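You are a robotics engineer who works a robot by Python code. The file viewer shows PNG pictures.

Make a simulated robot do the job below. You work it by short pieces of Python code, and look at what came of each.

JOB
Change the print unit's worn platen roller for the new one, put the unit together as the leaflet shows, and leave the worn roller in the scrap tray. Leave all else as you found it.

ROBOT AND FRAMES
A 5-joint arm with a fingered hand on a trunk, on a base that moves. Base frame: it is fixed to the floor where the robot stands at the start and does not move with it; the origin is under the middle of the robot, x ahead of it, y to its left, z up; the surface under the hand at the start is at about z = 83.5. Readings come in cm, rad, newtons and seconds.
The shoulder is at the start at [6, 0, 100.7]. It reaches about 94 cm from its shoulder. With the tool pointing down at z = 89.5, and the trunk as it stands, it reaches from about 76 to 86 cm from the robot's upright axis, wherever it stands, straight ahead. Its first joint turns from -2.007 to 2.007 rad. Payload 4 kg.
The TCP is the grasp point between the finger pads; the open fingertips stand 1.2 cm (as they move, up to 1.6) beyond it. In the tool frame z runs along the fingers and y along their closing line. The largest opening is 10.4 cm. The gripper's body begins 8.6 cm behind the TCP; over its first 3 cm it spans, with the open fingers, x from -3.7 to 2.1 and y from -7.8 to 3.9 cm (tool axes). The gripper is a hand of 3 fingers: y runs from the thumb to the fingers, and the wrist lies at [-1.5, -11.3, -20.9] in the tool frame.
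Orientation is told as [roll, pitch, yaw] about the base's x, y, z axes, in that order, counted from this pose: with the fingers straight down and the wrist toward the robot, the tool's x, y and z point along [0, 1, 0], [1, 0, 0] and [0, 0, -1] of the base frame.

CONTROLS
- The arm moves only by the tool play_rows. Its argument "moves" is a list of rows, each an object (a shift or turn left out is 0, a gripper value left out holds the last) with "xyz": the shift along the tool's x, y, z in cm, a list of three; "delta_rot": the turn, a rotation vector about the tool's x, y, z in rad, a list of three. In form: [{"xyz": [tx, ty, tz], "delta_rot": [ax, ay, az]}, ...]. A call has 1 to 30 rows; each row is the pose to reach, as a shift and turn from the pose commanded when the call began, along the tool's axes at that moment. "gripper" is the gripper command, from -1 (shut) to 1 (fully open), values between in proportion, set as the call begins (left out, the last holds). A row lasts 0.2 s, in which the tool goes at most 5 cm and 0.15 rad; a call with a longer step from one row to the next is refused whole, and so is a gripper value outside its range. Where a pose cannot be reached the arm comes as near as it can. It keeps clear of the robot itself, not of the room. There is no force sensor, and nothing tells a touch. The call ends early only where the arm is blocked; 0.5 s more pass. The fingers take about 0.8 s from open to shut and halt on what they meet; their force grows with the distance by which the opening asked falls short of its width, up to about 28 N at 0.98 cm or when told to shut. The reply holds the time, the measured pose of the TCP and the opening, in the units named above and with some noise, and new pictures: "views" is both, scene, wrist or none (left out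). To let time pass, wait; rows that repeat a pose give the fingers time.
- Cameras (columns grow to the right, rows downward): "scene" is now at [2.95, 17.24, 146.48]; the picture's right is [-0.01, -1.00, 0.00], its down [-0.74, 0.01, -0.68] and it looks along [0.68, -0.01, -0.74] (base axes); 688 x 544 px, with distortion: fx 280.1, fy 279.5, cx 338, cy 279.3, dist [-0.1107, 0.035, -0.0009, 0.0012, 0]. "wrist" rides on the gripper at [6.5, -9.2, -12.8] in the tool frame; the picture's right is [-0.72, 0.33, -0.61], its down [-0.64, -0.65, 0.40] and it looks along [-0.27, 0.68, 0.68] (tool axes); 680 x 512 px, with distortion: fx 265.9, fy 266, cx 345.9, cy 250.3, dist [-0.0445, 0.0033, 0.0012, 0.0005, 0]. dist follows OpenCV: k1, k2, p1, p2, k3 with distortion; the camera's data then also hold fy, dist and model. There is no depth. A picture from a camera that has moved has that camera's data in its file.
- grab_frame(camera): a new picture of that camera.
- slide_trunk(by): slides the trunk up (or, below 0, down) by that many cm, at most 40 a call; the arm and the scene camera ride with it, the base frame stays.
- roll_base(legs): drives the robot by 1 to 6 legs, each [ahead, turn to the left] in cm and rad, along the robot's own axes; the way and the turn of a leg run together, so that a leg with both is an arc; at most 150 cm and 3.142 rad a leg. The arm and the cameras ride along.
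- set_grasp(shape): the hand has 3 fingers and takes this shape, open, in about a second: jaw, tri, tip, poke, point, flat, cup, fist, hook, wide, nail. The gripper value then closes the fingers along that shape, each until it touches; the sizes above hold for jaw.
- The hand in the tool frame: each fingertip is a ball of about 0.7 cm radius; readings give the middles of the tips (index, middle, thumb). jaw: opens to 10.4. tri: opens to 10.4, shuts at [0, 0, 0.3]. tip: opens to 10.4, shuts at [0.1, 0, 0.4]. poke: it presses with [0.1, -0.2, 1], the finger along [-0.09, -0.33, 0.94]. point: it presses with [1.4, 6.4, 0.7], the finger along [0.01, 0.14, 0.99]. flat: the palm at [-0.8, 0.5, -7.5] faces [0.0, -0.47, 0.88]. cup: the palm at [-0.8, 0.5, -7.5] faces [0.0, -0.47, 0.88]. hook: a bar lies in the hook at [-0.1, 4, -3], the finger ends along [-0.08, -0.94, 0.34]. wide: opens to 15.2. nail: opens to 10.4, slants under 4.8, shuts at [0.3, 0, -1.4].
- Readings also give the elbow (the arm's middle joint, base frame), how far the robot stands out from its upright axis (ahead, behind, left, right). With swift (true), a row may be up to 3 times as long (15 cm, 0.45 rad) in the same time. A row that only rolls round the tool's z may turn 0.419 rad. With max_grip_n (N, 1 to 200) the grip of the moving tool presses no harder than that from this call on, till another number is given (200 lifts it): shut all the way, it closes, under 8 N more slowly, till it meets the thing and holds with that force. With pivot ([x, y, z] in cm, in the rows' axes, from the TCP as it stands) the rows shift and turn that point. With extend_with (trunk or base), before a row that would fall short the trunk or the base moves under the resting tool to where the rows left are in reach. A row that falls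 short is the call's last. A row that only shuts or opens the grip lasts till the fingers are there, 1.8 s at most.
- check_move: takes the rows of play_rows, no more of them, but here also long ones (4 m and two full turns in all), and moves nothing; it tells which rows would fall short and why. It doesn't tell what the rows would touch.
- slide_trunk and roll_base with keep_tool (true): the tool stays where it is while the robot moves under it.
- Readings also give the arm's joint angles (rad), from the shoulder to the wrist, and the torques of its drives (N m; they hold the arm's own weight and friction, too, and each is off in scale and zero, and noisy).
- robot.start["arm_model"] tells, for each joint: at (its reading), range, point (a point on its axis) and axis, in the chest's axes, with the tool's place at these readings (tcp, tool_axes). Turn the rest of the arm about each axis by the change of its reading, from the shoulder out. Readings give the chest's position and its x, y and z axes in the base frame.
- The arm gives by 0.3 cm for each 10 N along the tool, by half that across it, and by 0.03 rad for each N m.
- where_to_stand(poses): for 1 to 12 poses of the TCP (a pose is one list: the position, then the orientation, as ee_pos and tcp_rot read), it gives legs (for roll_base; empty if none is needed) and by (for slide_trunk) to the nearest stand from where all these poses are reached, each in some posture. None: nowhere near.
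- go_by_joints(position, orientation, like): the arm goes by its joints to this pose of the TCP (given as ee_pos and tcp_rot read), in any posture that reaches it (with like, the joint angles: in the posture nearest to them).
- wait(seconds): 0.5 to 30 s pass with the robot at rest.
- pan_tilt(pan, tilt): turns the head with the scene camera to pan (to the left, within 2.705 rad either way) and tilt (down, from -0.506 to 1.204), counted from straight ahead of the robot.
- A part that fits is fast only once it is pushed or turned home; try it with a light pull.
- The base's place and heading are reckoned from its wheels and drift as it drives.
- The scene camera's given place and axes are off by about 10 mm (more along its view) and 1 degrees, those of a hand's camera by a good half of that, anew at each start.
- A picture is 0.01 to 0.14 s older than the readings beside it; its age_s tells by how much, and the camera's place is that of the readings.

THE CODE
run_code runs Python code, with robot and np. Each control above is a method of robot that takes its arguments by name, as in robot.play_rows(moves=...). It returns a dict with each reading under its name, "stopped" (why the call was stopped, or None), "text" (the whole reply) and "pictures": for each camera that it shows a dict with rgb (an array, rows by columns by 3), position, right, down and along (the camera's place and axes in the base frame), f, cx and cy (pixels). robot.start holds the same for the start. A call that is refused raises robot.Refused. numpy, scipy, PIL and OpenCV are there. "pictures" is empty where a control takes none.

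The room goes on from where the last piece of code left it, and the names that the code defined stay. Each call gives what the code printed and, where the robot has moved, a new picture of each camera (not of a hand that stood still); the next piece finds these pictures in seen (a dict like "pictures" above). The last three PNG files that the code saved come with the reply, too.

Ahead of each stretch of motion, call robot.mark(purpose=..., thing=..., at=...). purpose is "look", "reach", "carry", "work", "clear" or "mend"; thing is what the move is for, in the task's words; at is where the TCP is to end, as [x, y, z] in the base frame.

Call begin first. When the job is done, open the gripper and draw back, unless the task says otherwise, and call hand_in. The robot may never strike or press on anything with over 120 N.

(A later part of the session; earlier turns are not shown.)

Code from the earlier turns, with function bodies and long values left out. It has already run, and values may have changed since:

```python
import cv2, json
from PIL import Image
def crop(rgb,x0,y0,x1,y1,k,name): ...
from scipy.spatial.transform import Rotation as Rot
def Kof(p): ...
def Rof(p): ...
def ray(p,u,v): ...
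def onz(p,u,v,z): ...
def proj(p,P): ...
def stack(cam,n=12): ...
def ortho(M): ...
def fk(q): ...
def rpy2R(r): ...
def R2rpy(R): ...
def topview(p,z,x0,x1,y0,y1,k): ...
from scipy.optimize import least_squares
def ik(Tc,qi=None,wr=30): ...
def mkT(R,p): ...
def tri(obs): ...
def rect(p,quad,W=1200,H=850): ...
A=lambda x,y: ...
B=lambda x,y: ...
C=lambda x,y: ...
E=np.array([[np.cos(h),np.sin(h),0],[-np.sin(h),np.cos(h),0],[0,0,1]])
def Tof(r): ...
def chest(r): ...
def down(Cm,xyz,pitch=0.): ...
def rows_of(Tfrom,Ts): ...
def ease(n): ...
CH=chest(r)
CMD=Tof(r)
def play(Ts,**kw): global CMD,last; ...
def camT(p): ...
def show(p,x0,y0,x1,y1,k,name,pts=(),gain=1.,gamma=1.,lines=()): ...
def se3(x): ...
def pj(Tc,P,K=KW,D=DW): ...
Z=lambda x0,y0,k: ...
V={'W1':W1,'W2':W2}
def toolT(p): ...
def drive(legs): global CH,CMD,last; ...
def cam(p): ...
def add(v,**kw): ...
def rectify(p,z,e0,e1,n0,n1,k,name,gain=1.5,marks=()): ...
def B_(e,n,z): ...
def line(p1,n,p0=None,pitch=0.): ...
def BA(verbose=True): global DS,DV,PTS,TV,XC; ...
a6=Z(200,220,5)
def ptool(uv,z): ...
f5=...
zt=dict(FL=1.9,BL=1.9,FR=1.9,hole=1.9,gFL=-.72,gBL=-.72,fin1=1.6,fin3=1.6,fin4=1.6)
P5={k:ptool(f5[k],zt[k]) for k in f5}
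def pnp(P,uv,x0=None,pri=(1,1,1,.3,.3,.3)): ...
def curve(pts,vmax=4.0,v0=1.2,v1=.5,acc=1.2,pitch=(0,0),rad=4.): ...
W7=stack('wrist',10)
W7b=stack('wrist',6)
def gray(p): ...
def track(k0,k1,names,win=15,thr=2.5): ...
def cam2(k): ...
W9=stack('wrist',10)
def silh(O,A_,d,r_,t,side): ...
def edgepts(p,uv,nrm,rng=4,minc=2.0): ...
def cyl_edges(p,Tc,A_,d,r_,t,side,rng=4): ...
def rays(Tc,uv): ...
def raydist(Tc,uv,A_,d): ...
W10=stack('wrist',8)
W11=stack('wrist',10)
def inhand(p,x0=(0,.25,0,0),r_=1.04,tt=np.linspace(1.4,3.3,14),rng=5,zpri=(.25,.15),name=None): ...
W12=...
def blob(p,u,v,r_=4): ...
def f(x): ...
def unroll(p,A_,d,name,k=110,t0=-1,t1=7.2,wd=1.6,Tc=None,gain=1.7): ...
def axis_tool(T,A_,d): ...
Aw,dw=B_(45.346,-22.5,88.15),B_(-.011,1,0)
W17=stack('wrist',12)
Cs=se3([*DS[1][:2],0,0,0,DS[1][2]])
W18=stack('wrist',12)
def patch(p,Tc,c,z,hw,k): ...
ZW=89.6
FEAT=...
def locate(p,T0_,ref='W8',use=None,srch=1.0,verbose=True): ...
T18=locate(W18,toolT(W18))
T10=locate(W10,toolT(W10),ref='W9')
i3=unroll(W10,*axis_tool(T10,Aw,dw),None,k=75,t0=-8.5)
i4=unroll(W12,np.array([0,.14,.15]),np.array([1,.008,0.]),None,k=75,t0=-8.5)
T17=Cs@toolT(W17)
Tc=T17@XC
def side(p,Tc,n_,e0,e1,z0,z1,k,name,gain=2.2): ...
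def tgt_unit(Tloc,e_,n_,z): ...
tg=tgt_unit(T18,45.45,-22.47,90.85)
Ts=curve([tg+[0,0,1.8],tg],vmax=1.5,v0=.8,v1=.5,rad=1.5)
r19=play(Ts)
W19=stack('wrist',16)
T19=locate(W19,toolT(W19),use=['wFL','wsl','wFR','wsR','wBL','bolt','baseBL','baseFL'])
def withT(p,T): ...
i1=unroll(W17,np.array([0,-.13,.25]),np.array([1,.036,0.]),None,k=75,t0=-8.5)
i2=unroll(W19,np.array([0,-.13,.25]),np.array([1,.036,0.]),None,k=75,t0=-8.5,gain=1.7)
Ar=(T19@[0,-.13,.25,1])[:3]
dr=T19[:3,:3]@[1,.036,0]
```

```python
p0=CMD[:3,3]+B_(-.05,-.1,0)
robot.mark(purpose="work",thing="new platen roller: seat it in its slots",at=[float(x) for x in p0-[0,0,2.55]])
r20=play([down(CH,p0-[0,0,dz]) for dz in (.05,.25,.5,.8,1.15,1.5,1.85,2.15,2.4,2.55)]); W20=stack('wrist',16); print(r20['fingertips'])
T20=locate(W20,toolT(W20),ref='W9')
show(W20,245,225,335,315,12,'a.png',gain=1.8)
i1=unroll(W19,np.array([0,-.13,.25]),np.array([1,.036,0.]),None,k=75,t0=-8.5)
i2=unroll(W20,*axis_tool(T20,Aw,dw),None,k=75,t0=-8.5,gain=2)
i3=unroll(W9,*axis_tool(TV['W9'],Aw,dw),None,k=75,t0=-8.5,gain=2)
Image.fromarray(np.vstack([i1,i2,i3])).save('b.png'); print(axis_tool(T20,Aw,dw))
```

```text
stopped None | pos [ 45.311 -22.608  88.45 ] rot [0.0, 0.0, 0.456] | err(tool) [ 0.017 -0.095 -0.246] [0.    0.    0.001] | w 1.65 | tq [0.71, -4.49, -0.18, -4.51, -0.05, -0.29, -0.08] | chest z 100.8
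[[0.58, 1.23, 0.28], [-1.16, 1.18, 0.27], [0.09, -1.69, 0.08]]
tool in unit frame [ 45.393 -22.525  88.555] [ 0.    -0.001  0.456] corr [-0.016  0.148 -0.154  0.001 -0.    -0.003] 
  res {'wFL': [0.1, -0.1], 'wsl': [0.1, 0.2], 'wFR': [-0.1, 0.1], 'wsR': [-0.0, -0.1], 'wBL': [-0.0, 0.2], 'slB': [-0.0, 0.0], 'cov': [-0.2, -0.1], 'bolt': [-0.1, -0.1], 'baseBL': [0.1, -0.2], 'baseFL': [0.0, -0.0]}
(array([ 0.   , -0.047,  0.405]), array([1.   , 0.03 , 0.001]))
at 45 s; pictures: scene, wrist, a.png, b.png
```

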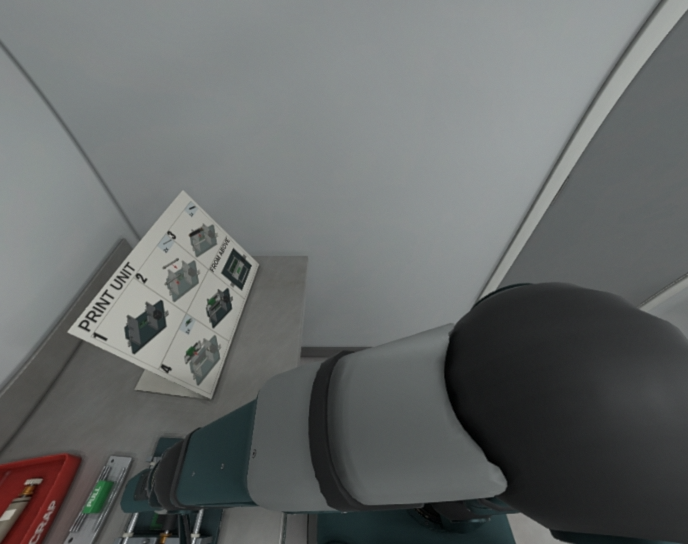

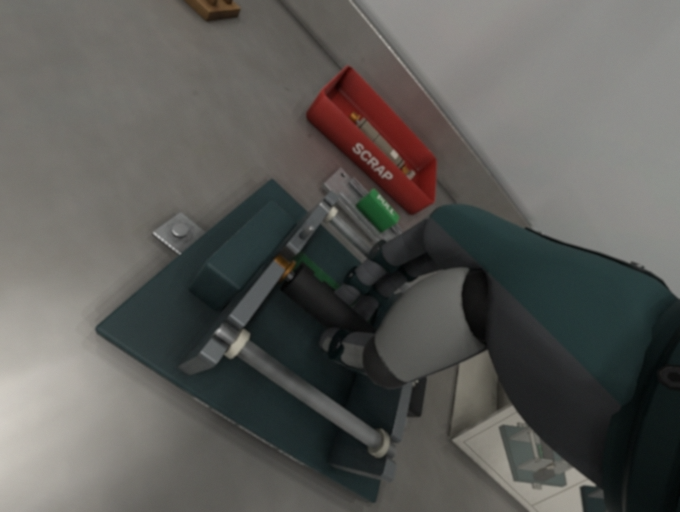

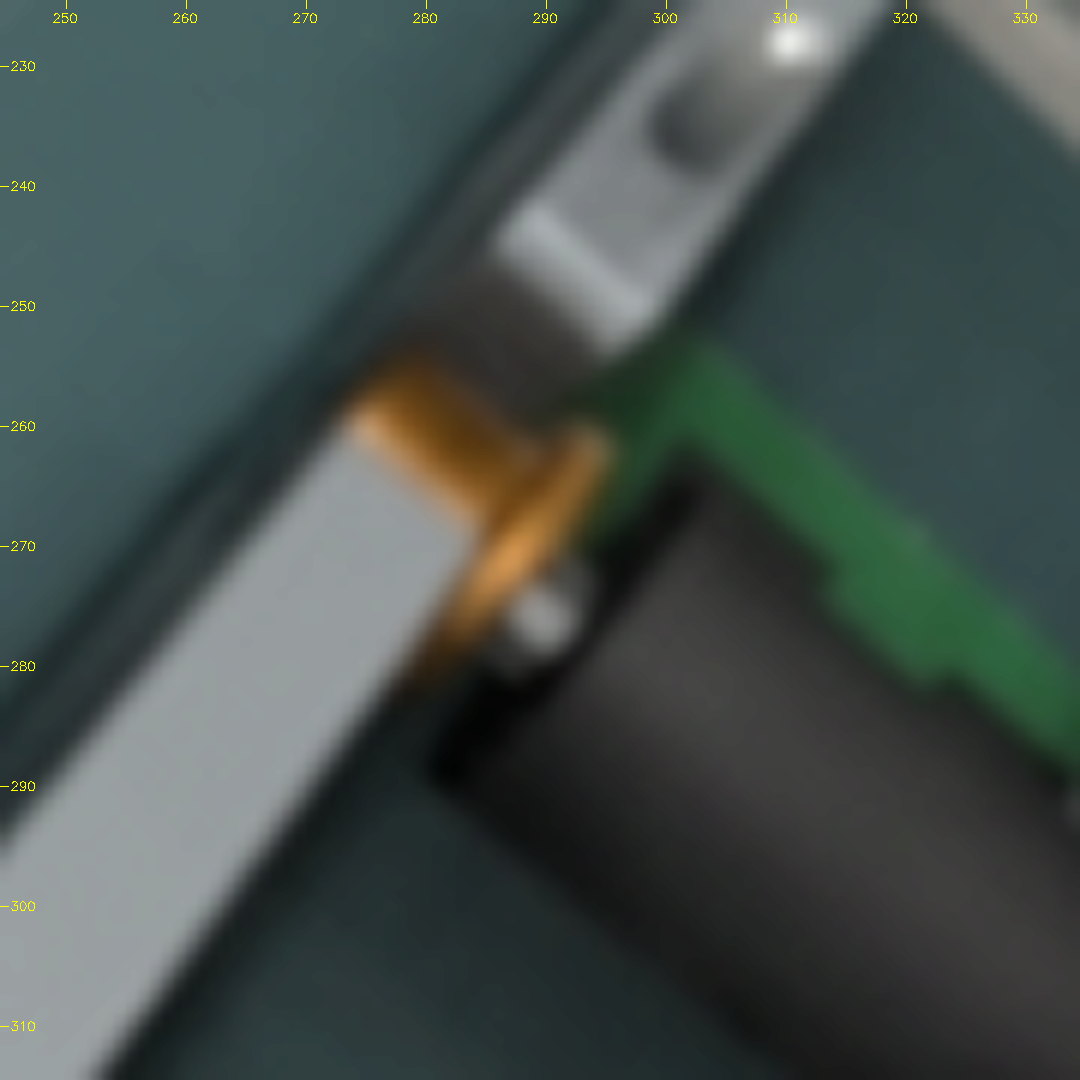

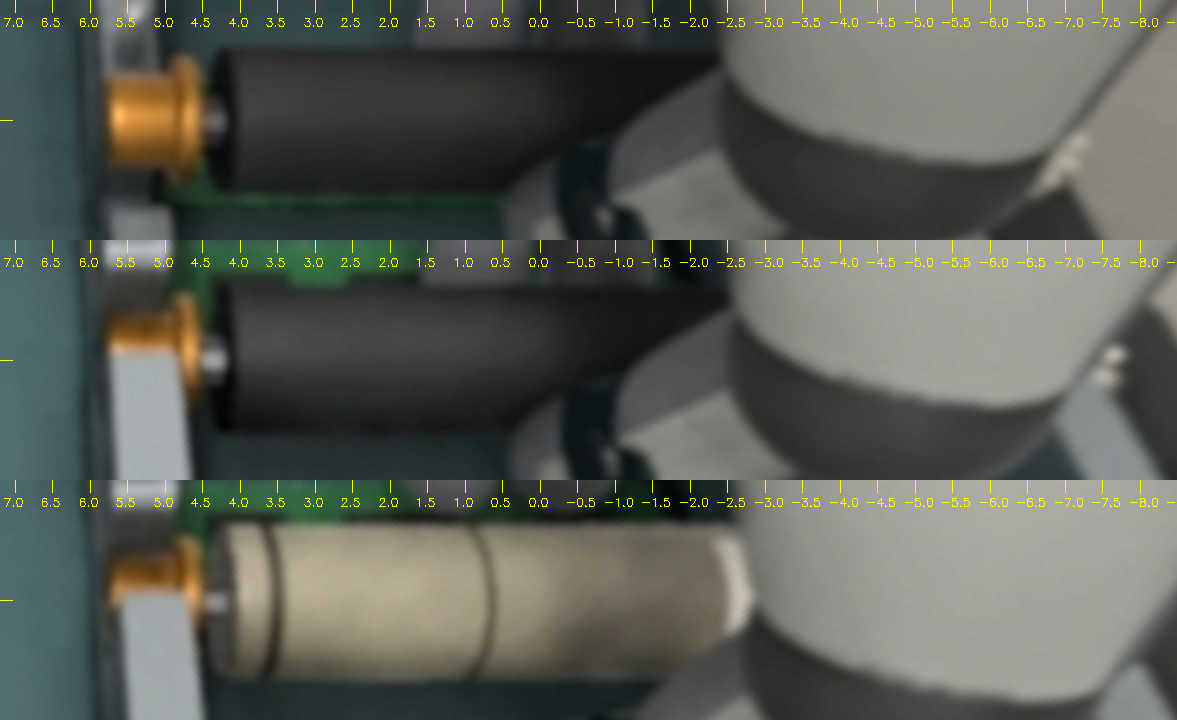

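```python
p20=CMD[:3,3].copy()
r21=play([down(CH,p20-[0,0,dz]) for dz in (.13,.25)]); W21=stack('wrist',16); print(r21['fingertips'])
T21=locate(W21,toolT(W21),ref='W9')
i1=unroll(W20,*axis_tool(T20,Aw,dw),None,k=75,t0=-8.5,gain=2)
i2=unroll(W21,*axis_tool(T21,Aw,dw),None,k=75,t0=-8.5,gain=2)
Image.fromarray(np.vstack([i1,i2])).save('b.png')
def brass(p,T,z=88.15):
    im=rectify(withT(p,T),z,44,48,-18.6,-16,100,None,gain=1.).astype(float)
    m=np.clip((im[...,0]-im[...,2]-15)/25,0,1); m[:30]=0; m[:,:40]=0
    col=m[:,95:135].mean(1); i=np.argmax(col>.5)
    row=m[150:260].mean(0); j=np.argmax(row>.25)
    return 48-i/100,-16-j/100
for n,p_,T in(('W9',W9,TV['W9']),('W10',W10,T10),('W20',W20,T20),('W21',W21,T21)): print(n,brass(p_,T))
```

```text
stopped None | pos [ 45.356 -22.606  88.4  ] rot [0.0, -0.002, 0.456] | err(tool) [ 0.017 -0.05  -0.446] [-0.002 -0.     0.001] | w 1.65 | tq [0.63, -3.51, 0.01, -3.09, -0.01, 0.1, -0.07] | chest z 100.72
[[0.58, 1.23, 0.28], [-1.16, 1.18, 0.27], [0.09, -1.69, 0.08]]
tool in unit frame [ 45.434 -22.524  88.496] [ 0.001 -0.003  0.456] corr [-0.077  0.131 -0.069  0.     0.    -0.   ] 
  res {'wFL': [0.1, -0.1], 'wsl': [0.1, 0.0], 'wFR': [-0.0, 0.0], 'wsR': [-0.0, 0.0], 'wBL': [-0.1, 0.2], 'slB': [0.0, 0.0], 'cov': [-0.1, -0.0], 'bolt': [-0.1, -0.0], 'baseBL': [0.0, -0.1], 'baseFL': [0.0, 0.0]}
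W9 (np.float64(45.89), np.float64(-16.77))
W10 (np.float64(46.0), np.float64(-16.83))
W20 (np.float64(45.93), np.float64(-16.82))
W21 (np.float64(45.94), np.float64(-16.82))
at 46 s; pictures: scene, wrist, b.png
```

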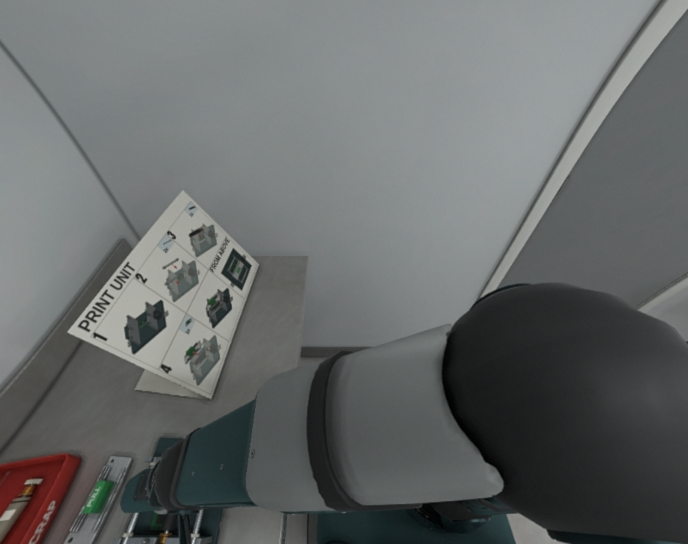

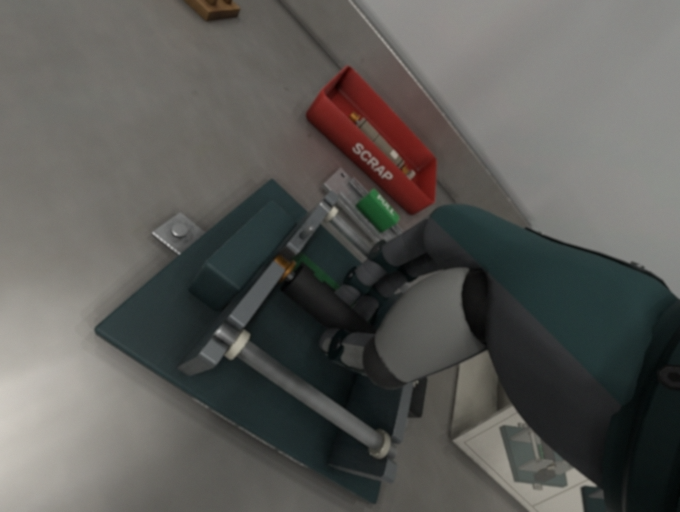

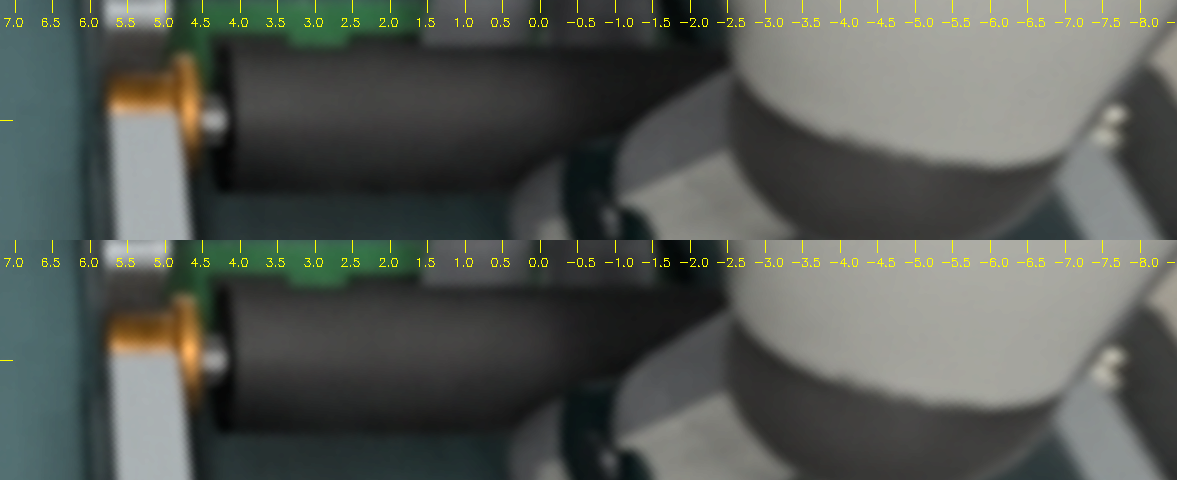

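```python
robot.mark(purpose="clear",thing="new platen roller: let go",at=[float(x) for x in p20+[0,0,.25]])
r_=play([down(CH,p20+[0,0,.05]),down(CH,p20+[0,0,.25])],gripper=-0.3)
W22=stack('wrist',8)
# where the head lies, in the unit frame
f7b=dict(FL=a6(215,314),BL=a6(407,95),hole=a6(421,168),gFL=a6(635,394),gBL=a6(673,316),fin1=a6(516,173),fin3=a6(474,229),fin4=a6(361,383))
x7b=pnp([P5[k] for k in f7b],[f7b[k] for k in f7b])
TH=toolT(W7b)@se3(x7b); print('head grasp frame',E@TH[:3,3],R2rpy(TH[:3,:3]))
off=CMD[:3,3]-B_(45.40,-22.525,88.53)   # command frame minus unit frame
print('off',E@off)
if r_['grip_width']>2.6:
    hp=E@(TH[:3,3]+off); p0=E@CMD[:3,3]
    Ts=curve([B_(p0[0],p0[1],94.5),B_(hp[0],hp[1],94.5),B_(hp[0],hp[1],89.3)],rad=4,v0=.8,v1=.9)
    robot.mark(purpose="reach",thing="print unit's head (green PULL grip)",at=[float(x) for x in B_(*hp)])
    r23=play(Ts); W23=stack('wrist',12); print(r23['fingertips'])
    show(W23,200,220,440,420,5,'a.png',gain=1.5)
show(W22,230,190,450,420,5,'b.png',gain=2)
```

```text
stopped None | pos [ 45.317 -22.545  88.34 ] rot [0.0, 0.002, 0.456] | err(tool) [ 0.079 -0.086  0.114] [0.002 0.    0.001] | w 3.16 | tq [0.08, -6.69, -0.14, -5.53, -0.04, -0.48, -0.01] | chest z 100.62
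pose [ 0.068  0.07  -0.023  0.046  0.003  0.045] sd [0.031 0.068 0.109 0.01  0.012 0.007] res px [ 0.5 -0.1  0.5 -0.4  0.7 -0.3  0.4 -0.4 -0.2 -0.2 -0.2 -0.1 -1.   0.8
 -0.6  0.7]
head grasp frame [ 60.526 -22.204  86.106] [0.005 0.003 0.378]
off [ 0.006 -0.096 -0.076]
stopped None | pos [ 60.578 -22.133  89.18 ] rot [-0.001, 0.003, 0.456] | err(tool) [0.165 0.052 0.12 ] [ 0.003 -0.001 -0.004] | w 3.66 | tq [0.25, -10.47, -0.08, -6.76, -0.01, -0.5, -0.05] | chest z 100.63
[[0.57, 2.43, 0.36], [-1.04, 2.47, 0.46], [-0.02, -2.69, 0.27]]
at 49 s; pictures: scene, wrist, a.png, b.png
```

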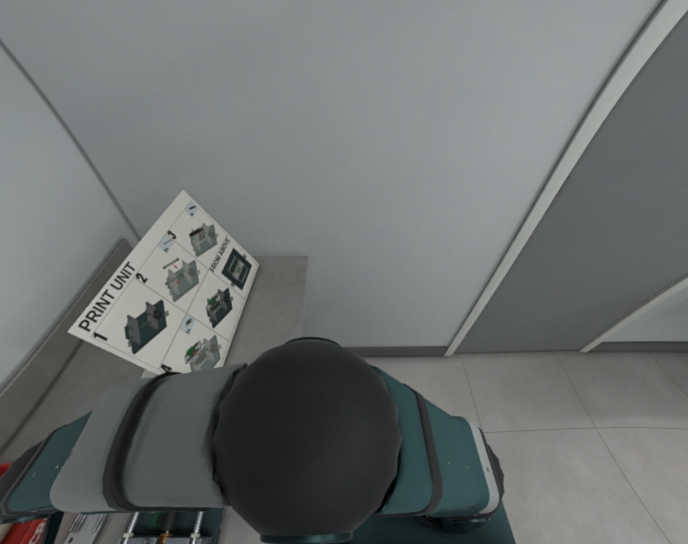

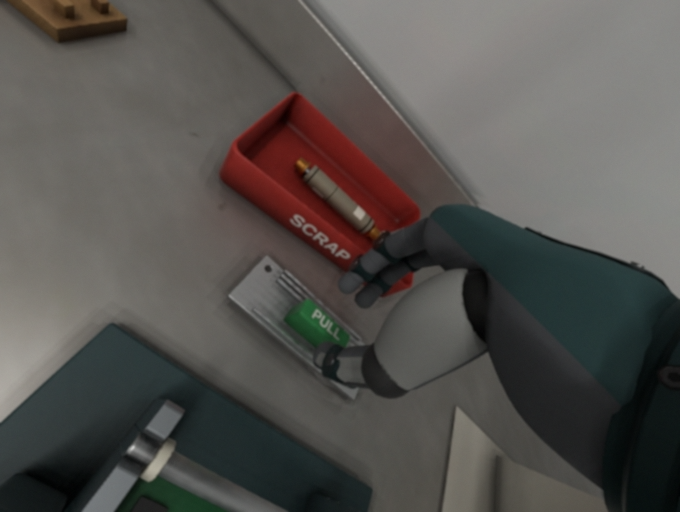

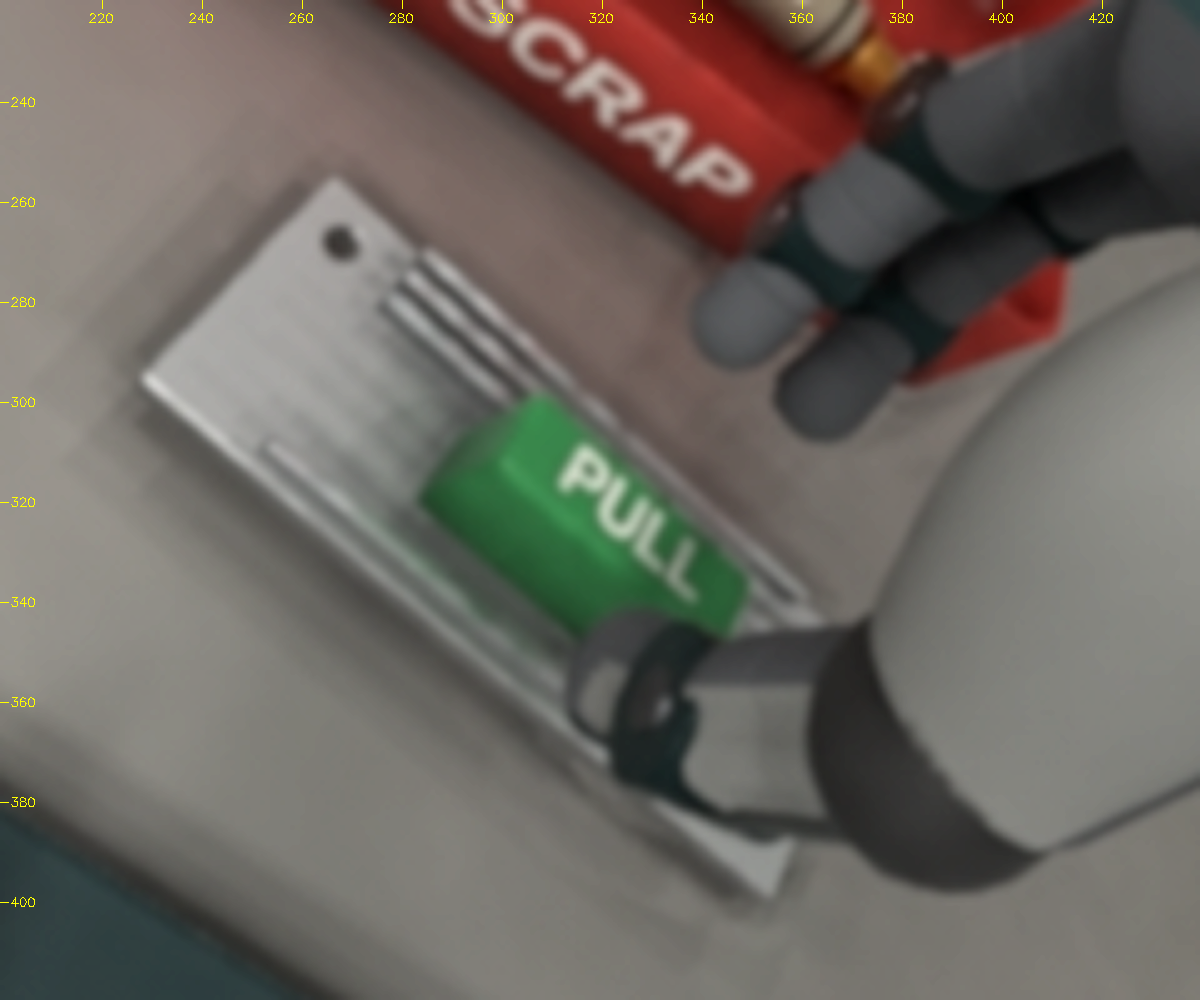

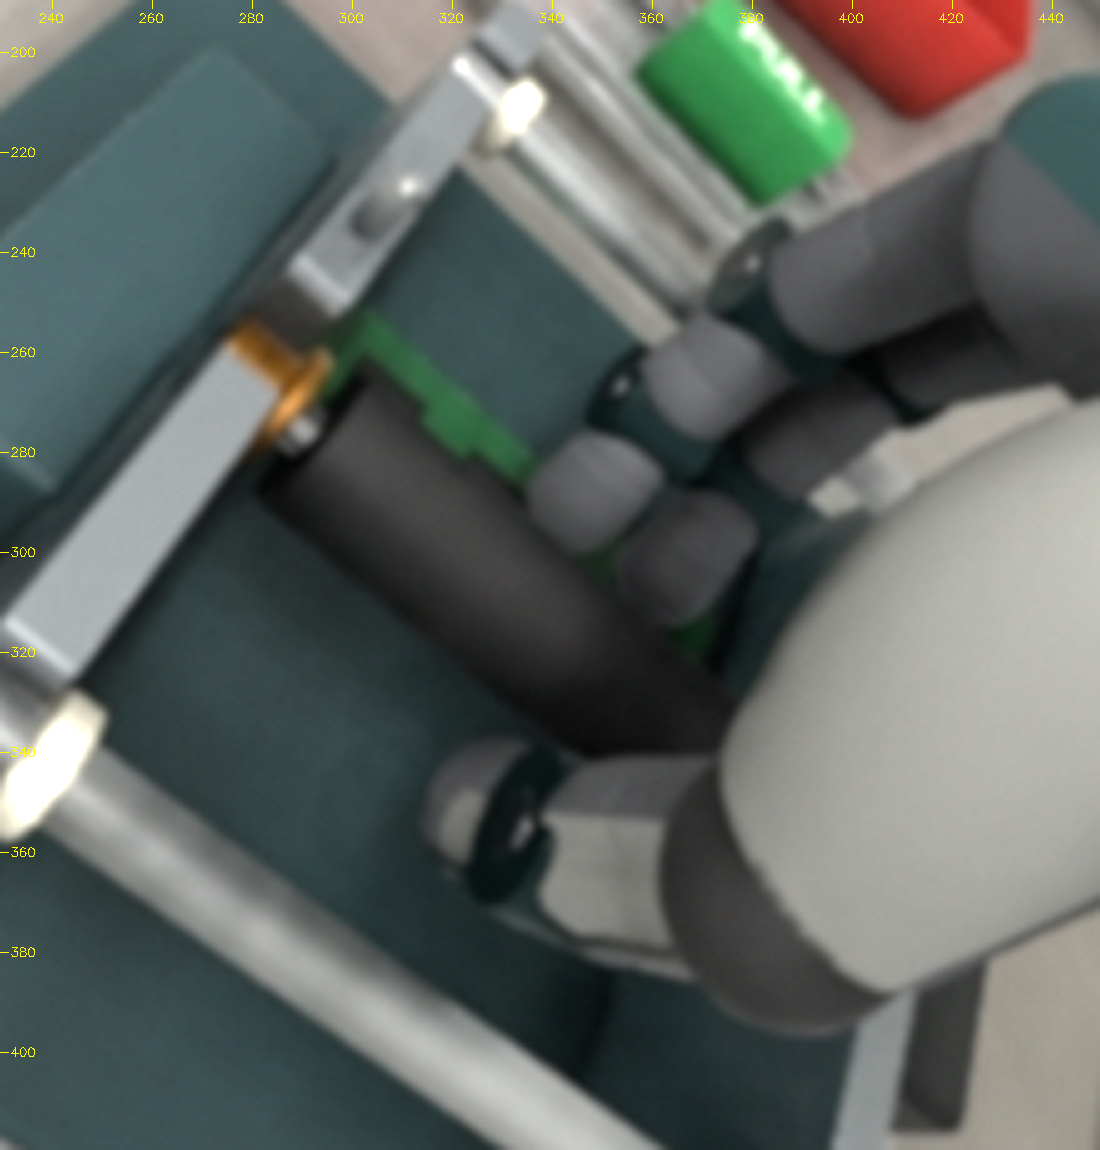

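```python
print(E@TV['W5'][:3,3],R2rpy(TV['W5'][:3,:3]),[ (n,E@PTS[n]) for n in('plateFL','plateBL','plateFR','plateBR','holeL','holeR','pinTop','pinBase')])
P5={k:ptool(f5[k],zt[k]) for k in f5}
x7b=pnp([P5[k] for k in f7b],[f7b[k] for k in f7b])
f23=dict(FL=a6(139,378),BL=a6(335,173),FR=a6(773,899),hole=a6(341,243),gFL=a6(503,460),gBL=a6(539,389),fin1=a6(428,248),fin3=a6(383,304),fin4=a6(262,446))
x23=pnp([P5[k] for k in f23],[f23[k] for k in f23],x0=np.array([0,0,3.1,0,0,.07]),pri=(1,1,100,.3,.3,.3))
print(E@toolT(W23)[:3,3], E@(toolT(W23)@se3(x23))[:3,3])
```

```text
[ 45.122 -22.377  92.064] [-0.001  0.001  0.424] [('plateFL', array([ 43.331, -16.271,  90.269])), ('plateBL', array([ 47.75 , -16.195,  90.371])), ('plateFR', array([ 43.48 , -28.659,  90.379])), ('plateBR', array([ 47.954, -28.694,  90.274])), ('holeL', array([ 47.078, -17.084,  90.121])), ('holeR', array([ 47.022, -27.728,  90.437])), ('pinTop', array([ 46.943, -17.037,  90.746])), ('pinBase', array([ 46.921, -17.065,  89.807]))]
pose [0.022 0.14  0.067 0.043 0.002 0.045] sd [0.031 0.068 0.11  0.01  0.012 0.007] res px [ 0.5 -0.1  0.5 -0.4  0.7 -0.3  0.4 -0.4 -0.2 -0.2 -0.2 -0.1 -1.   0.8
 -0.6  0.7]
pose [ 0.023  0.02   3.201  0.002 -0.003  0.078] sd [0.019 0.035 0.06  0.01  0.007 0.004] res px [ 0.3  0.  -0.1  0.2  0.1  0.   0.4 -0.2 -0.5  0.1  0.7  0.2 -0.2 -0.1
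 -1.  -0.   0.1 -0.3]
[ 60.506 -22.341  89.259] [ 60.52  -22.325  86.058]
at 49 s; pictures: none, as the robot has not moved
```

```python
tg=(CMD@[0.0,0.05,3.15,1])[:3]
play(line(tg,3))
r24=play([CMD.copy()],gripper=-1,max_grip_n=16); W24=stack('wrist',6); print(r24['fingertips'])
show(W24,200,220,440,420,5,'b.png',gain=1.5)
if .9<r24['grip_width']<1.8:
    p0=E@CMD[:3,3]; tg=B_(45.2,-22.4,94.2)+off
    Ts=curve([B_(p0[0],p0[1],95.5),tg+[0,0,1.3],tg],rad=4,v0=.6,v1=.7,vmax=3.5)
    for T in Ts: print(E@T[:3,3])
    robot.mark(purpose="carry",thing="print unit's head back onto the unit",at=[float(x) for x in tg-[0,0,2.1]])
    r25=play(Ts); W25=stack('wrist',16); print(r25['fingertips'])
    show(W25,200,220,440,420,5,'a.png',gain=1.5)
```

```text
stopped None | pos [ 60.609 -22.114  86.01 ] rot [-0.001, 0.003, 0.456] | err(tool) [0.183 0.034 0.14 ] [ 0.003 -0.001 -0.004] | w 3.66 | tq [0.13, -10.99, 0.04, -5.98, -0.05, -0.45, -0.05] | chest z 100.63
stopped None | pos [ 60.583 -22.146  86.05 ] rot [-0.001, 0.003, 0.456] | err(tool) [0.151 0.007 0.1  ] [ 0.003 -0.001 -0.004] | w 2.06 | tq [0.35, -11.33, -0.17, -5.72, 0.01, -0.45, -0.03] | chest z 100.63
[[0.5, 1.22, 0.16], [-1.11, 2.14, 0.5], [0.11, -1.49, 0.31]]
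at 51 s; pictures: scene, wrist, b.png
```

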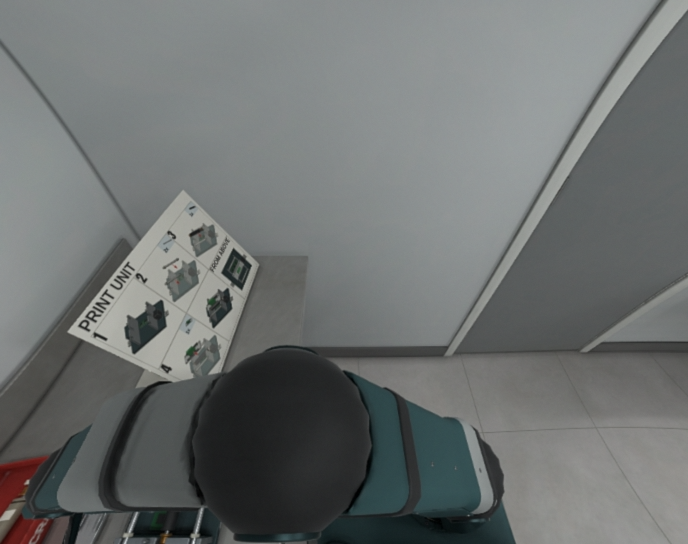

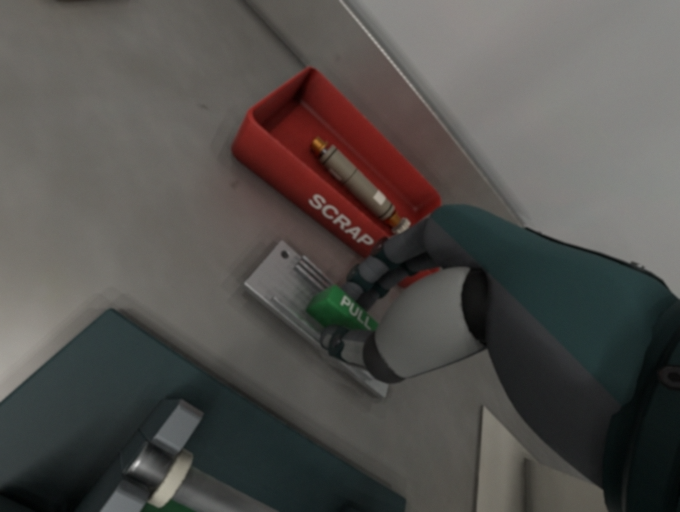

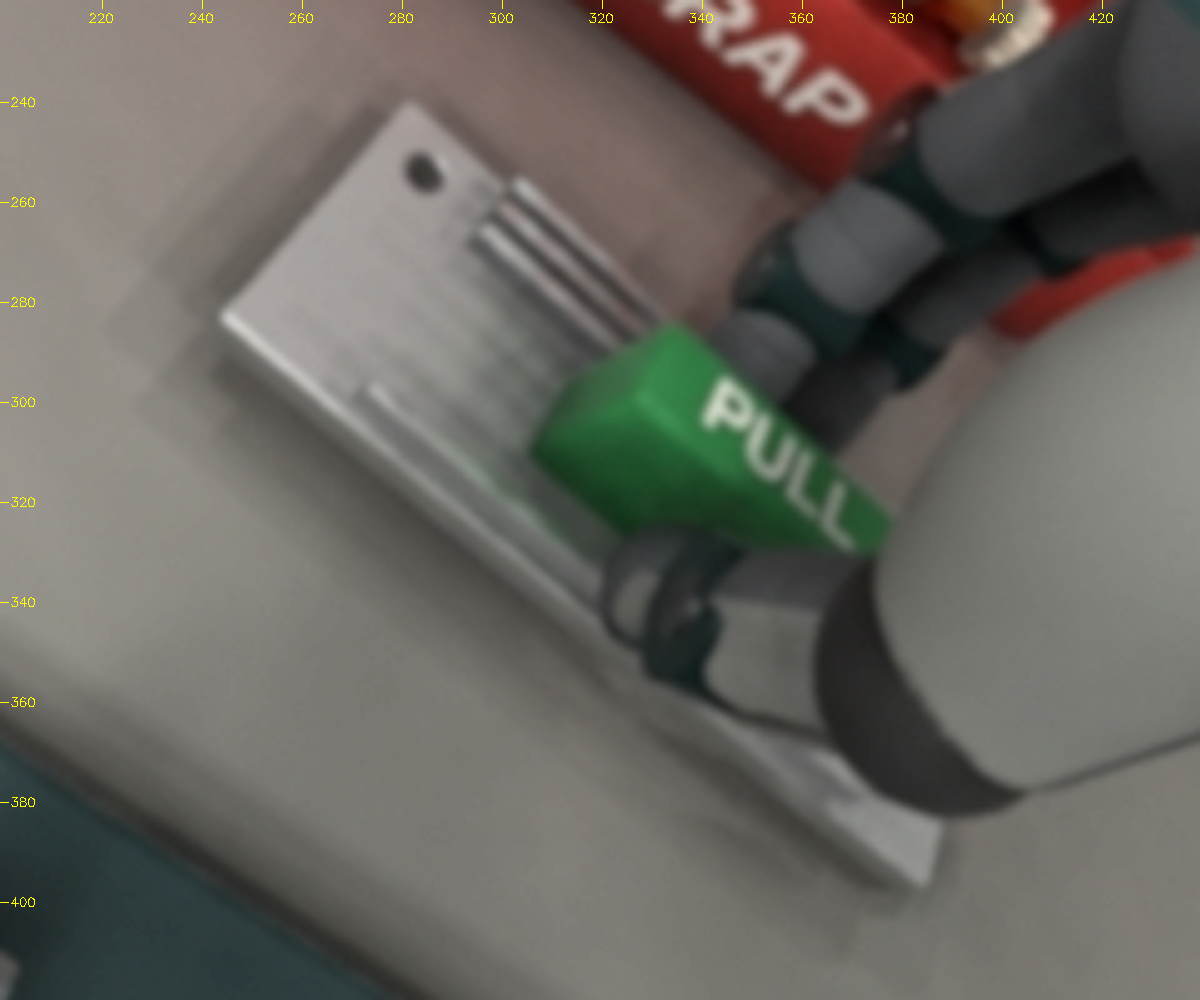

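```python
Wx=stack('wrist',10)
show(Wx,290,260,400,370,9,'a.png',gain=1.9)
show(W7,290,260,400,370,9,'b.png',gain=1.9)
f24=dict(FL=a6(220,316),BL=a6(410,98),FR=a6(926,887),hole=a6(424,173),gFL=a6(639,398),gBL=a6(677,321),fin1=a6(520,176),fin3=a6(476,232),fin4=a6(364,388))
x24=pnp([P5[k] for k in f24],[f24[k] for k in f24])
print(r24['text'])
```

```text
pose [-0.037  0.096  0.04   0.048  0.005  0.049] sd [0.017 0.031 0.045 0.009 0.006 0.004] res px [ 0.2  0.1  0.6 -0.3 -0.  -0.   0.7 -0.6  0.4 -0.3 -0.2 -0.3 -0.4  0.1
 -0.7  0.9 -0.6  0.5]
time: 51.4
ee_pos: [64.37, 4.16, 86.05]
tcp_rot: [-0.001, 0.003, 0.456]
grip_width: 2.06
shape: jaw
fingertips: [[0.5, 1.22, 0.16], [-1.11, 2.14, 0.5], [0.11, -1.49, 0.31]]
joint angles: [-1.571, 0.513, 0.0, 1.803, 0.0, 0.182, -0.003]
joint torques: [0.35, -11.33, -0.17, -5.72, 0.01, -0.45, -0.03]
elbow: [29.15, -14.9, 128.43]
joints allow a turn about the tool's z of: [0.0, 0.0]
trunk travel left (down, up): [-52.0, 47.0]
robot x, y, heading: [8.7, -17.8, -1.117]
stands out: [28.6, 28.6, 65.5, 32.6]
chest position: [8.59, -17.83, 100.63]
chest axes: [[0.4362, -0.8999, 0.0], [0.8999, 0.4362, -0.0001], [0.0001, 0.0001, 1.0]]
head pan, tilt: [-0.007, 0.826]
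at 51 s; pictures: a.png, b.png
```

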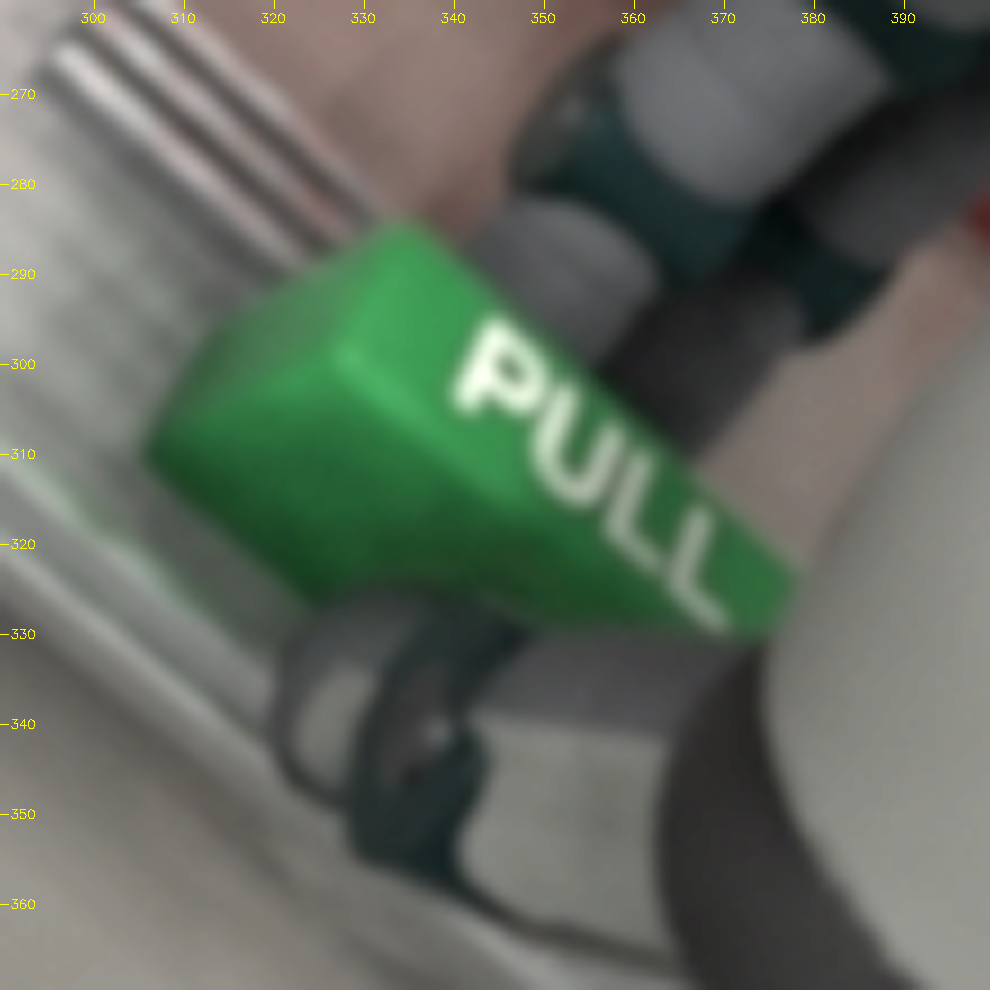

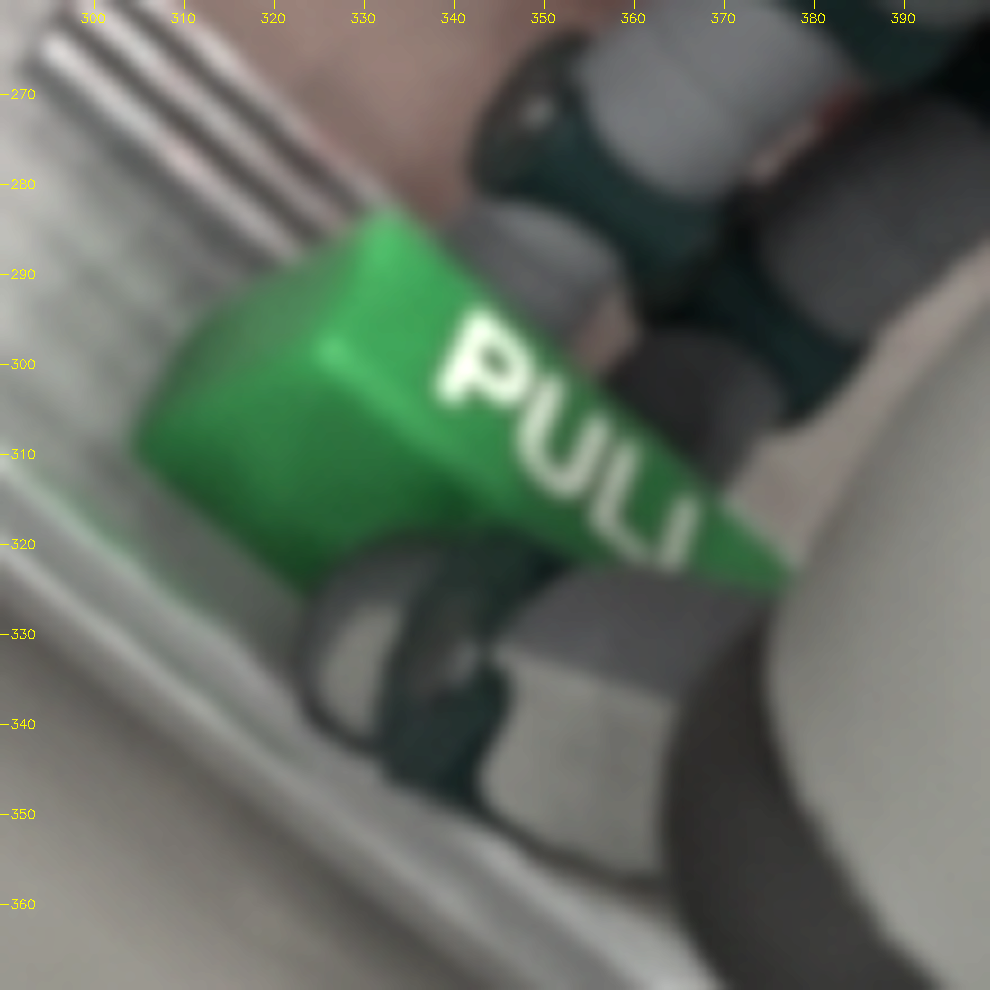

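```python
tg=CMD[:3,3]+[0,0,.35]
robot.mark(purpose="mend",thing="print unit's head: grip again, clear of its fins",at=[float(x) for x in tg])
play([down(CH,tg-[0,0,.2]),down(CH,tg)],gripper=-0.35)
r24=play([CMD.copy()],gripper=-1,max_grip_n=16); W24=stack('wrist',6); print(r24['fingertips'])
show(W24,200,220,440,420,5,'b.png',gain=1.5)
```

```text
stopped None | pos [ 60.561 -22.246  86.41 ] rot [-0.001, 0.003, 0.456] | err(tool) [ 0.053 -0.019  0.09 ] [ 0.003 -0.001 -0.004] | w 3.26 | tq [0.26, -11.3, -0.05, -6.36, -0.05, -0.46, -0.02] | chest z 100.63
stopped None | pos [ 60.578 -22.133  86.4  ] rot [-0.001, 0.003, 0.456] | err(tool) [0.165 0.002 0.1  ] [ 0.003 -0.001 -0.004] | w 0.77 | tq [0.56, -11.49, -0.28, -6.25, -0.06, -0.62, -0.01] | chest z 100.63
[[0.51, 1.0, 0.5], [-1.14, 1.04, 0.34], [-0.02, -1.31, 0.27]]
at 54 s; pictures: scene, wrist, b.png
```

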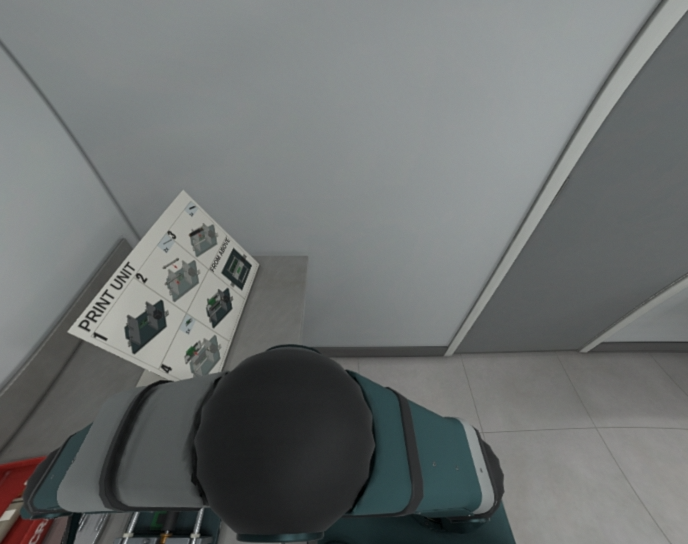

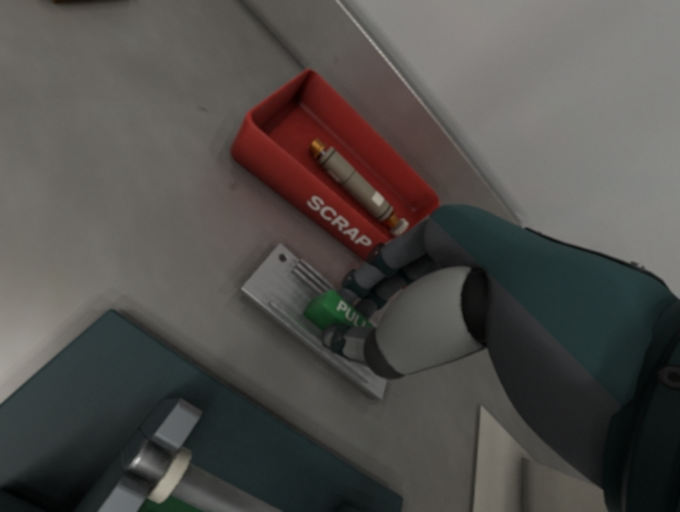

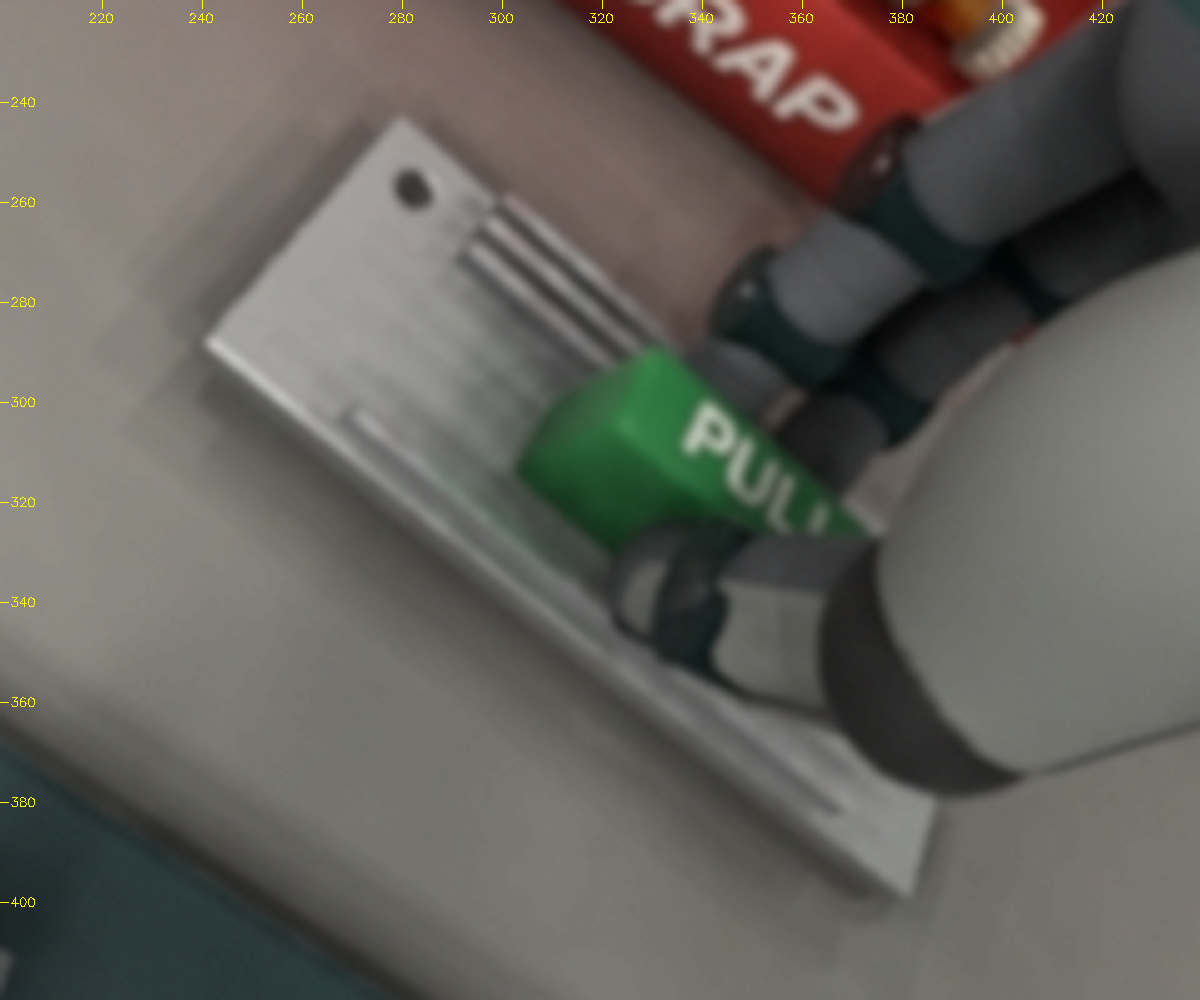

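```python
p0=E@CMD[:3,3]; tg=B_(45.3,-22.4,94.3)+off
Ts=curve([B_(p0[0],p0[1],96),tg+[0,0,1.7],tg],rad=4,v0=.6,v1=.7,vmax=3.5)
print(np.array([E@T[:3,3] for T in Ts]))
robot.mark(purpose="carry",thing="print unit's head back onto the unit",at=[float(x) for x in tg-[0,0,1.9]])
r25=play(Ts); W25=stack('wrist',16); print(r25['fingertips'])
show(W25,200,220,440,420,5,'a.png',gain=1.5)
T25=locate(W25,toolT(W25),use=['wFL','wsl','wFR','wsR','cov','bolt','baseBL','baseFL'])
```

```text
[[ 60.582 -22.298  87.087]
 [ 60.582 -22.298  88.399]
 [ 60.582 -22.298  90.59 ]
 [ 60.339 -22.301  93.718]
 [ 57.89  -22.333  95.854]
 [ 54.477 -22.377  95.97 ]
 [ 51.375 -22.417  95.954]
 [ 48.922 -22.449  95.938]
 [ 47.116 -22.472  95.75 ]
 [ 45.985 -22.487  95.338]
 [ 45.49  -22.493  94.874]
 [ 45.306 -22.496  94.224]]
stopped None | pos [ 45.387 -22.434  94.21 ] rot [0.002, 0.002, 0.457] | err(tool) [0.058 0.084 0.014] [0.002 0.002 0.003] | w 0.69 | tq [0.3, -5.88, -0.03, -7.05, -0.04, -0.51, -0.02] | chest z 100.63
[[0.51, 1.0, 0.5], [-1.14, 1.04, 0.34], [-0.01, -1.38, 0.34]]
tool in unit frame [ 45.35  -22.412  94.322] [0.003 0.001 0.46 ] corr [-0.095  0.159  0.026 -0.    -0.001  0.002] 
  res {'wFL': [-0.0, 0.1], 'wsl': [0.0, -0.0], 'wFR': [-0.1, 0.1], 'wsR': [0.1, -0.1], 'cov': [-0.4, -0.3], 'bolt': [0.1, 0.1], 'baseBL': [0.1, -0.1], 'baseFL': [0.2, 0.1]}
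at 56 s; pictures: scene, wrist, a.png
```

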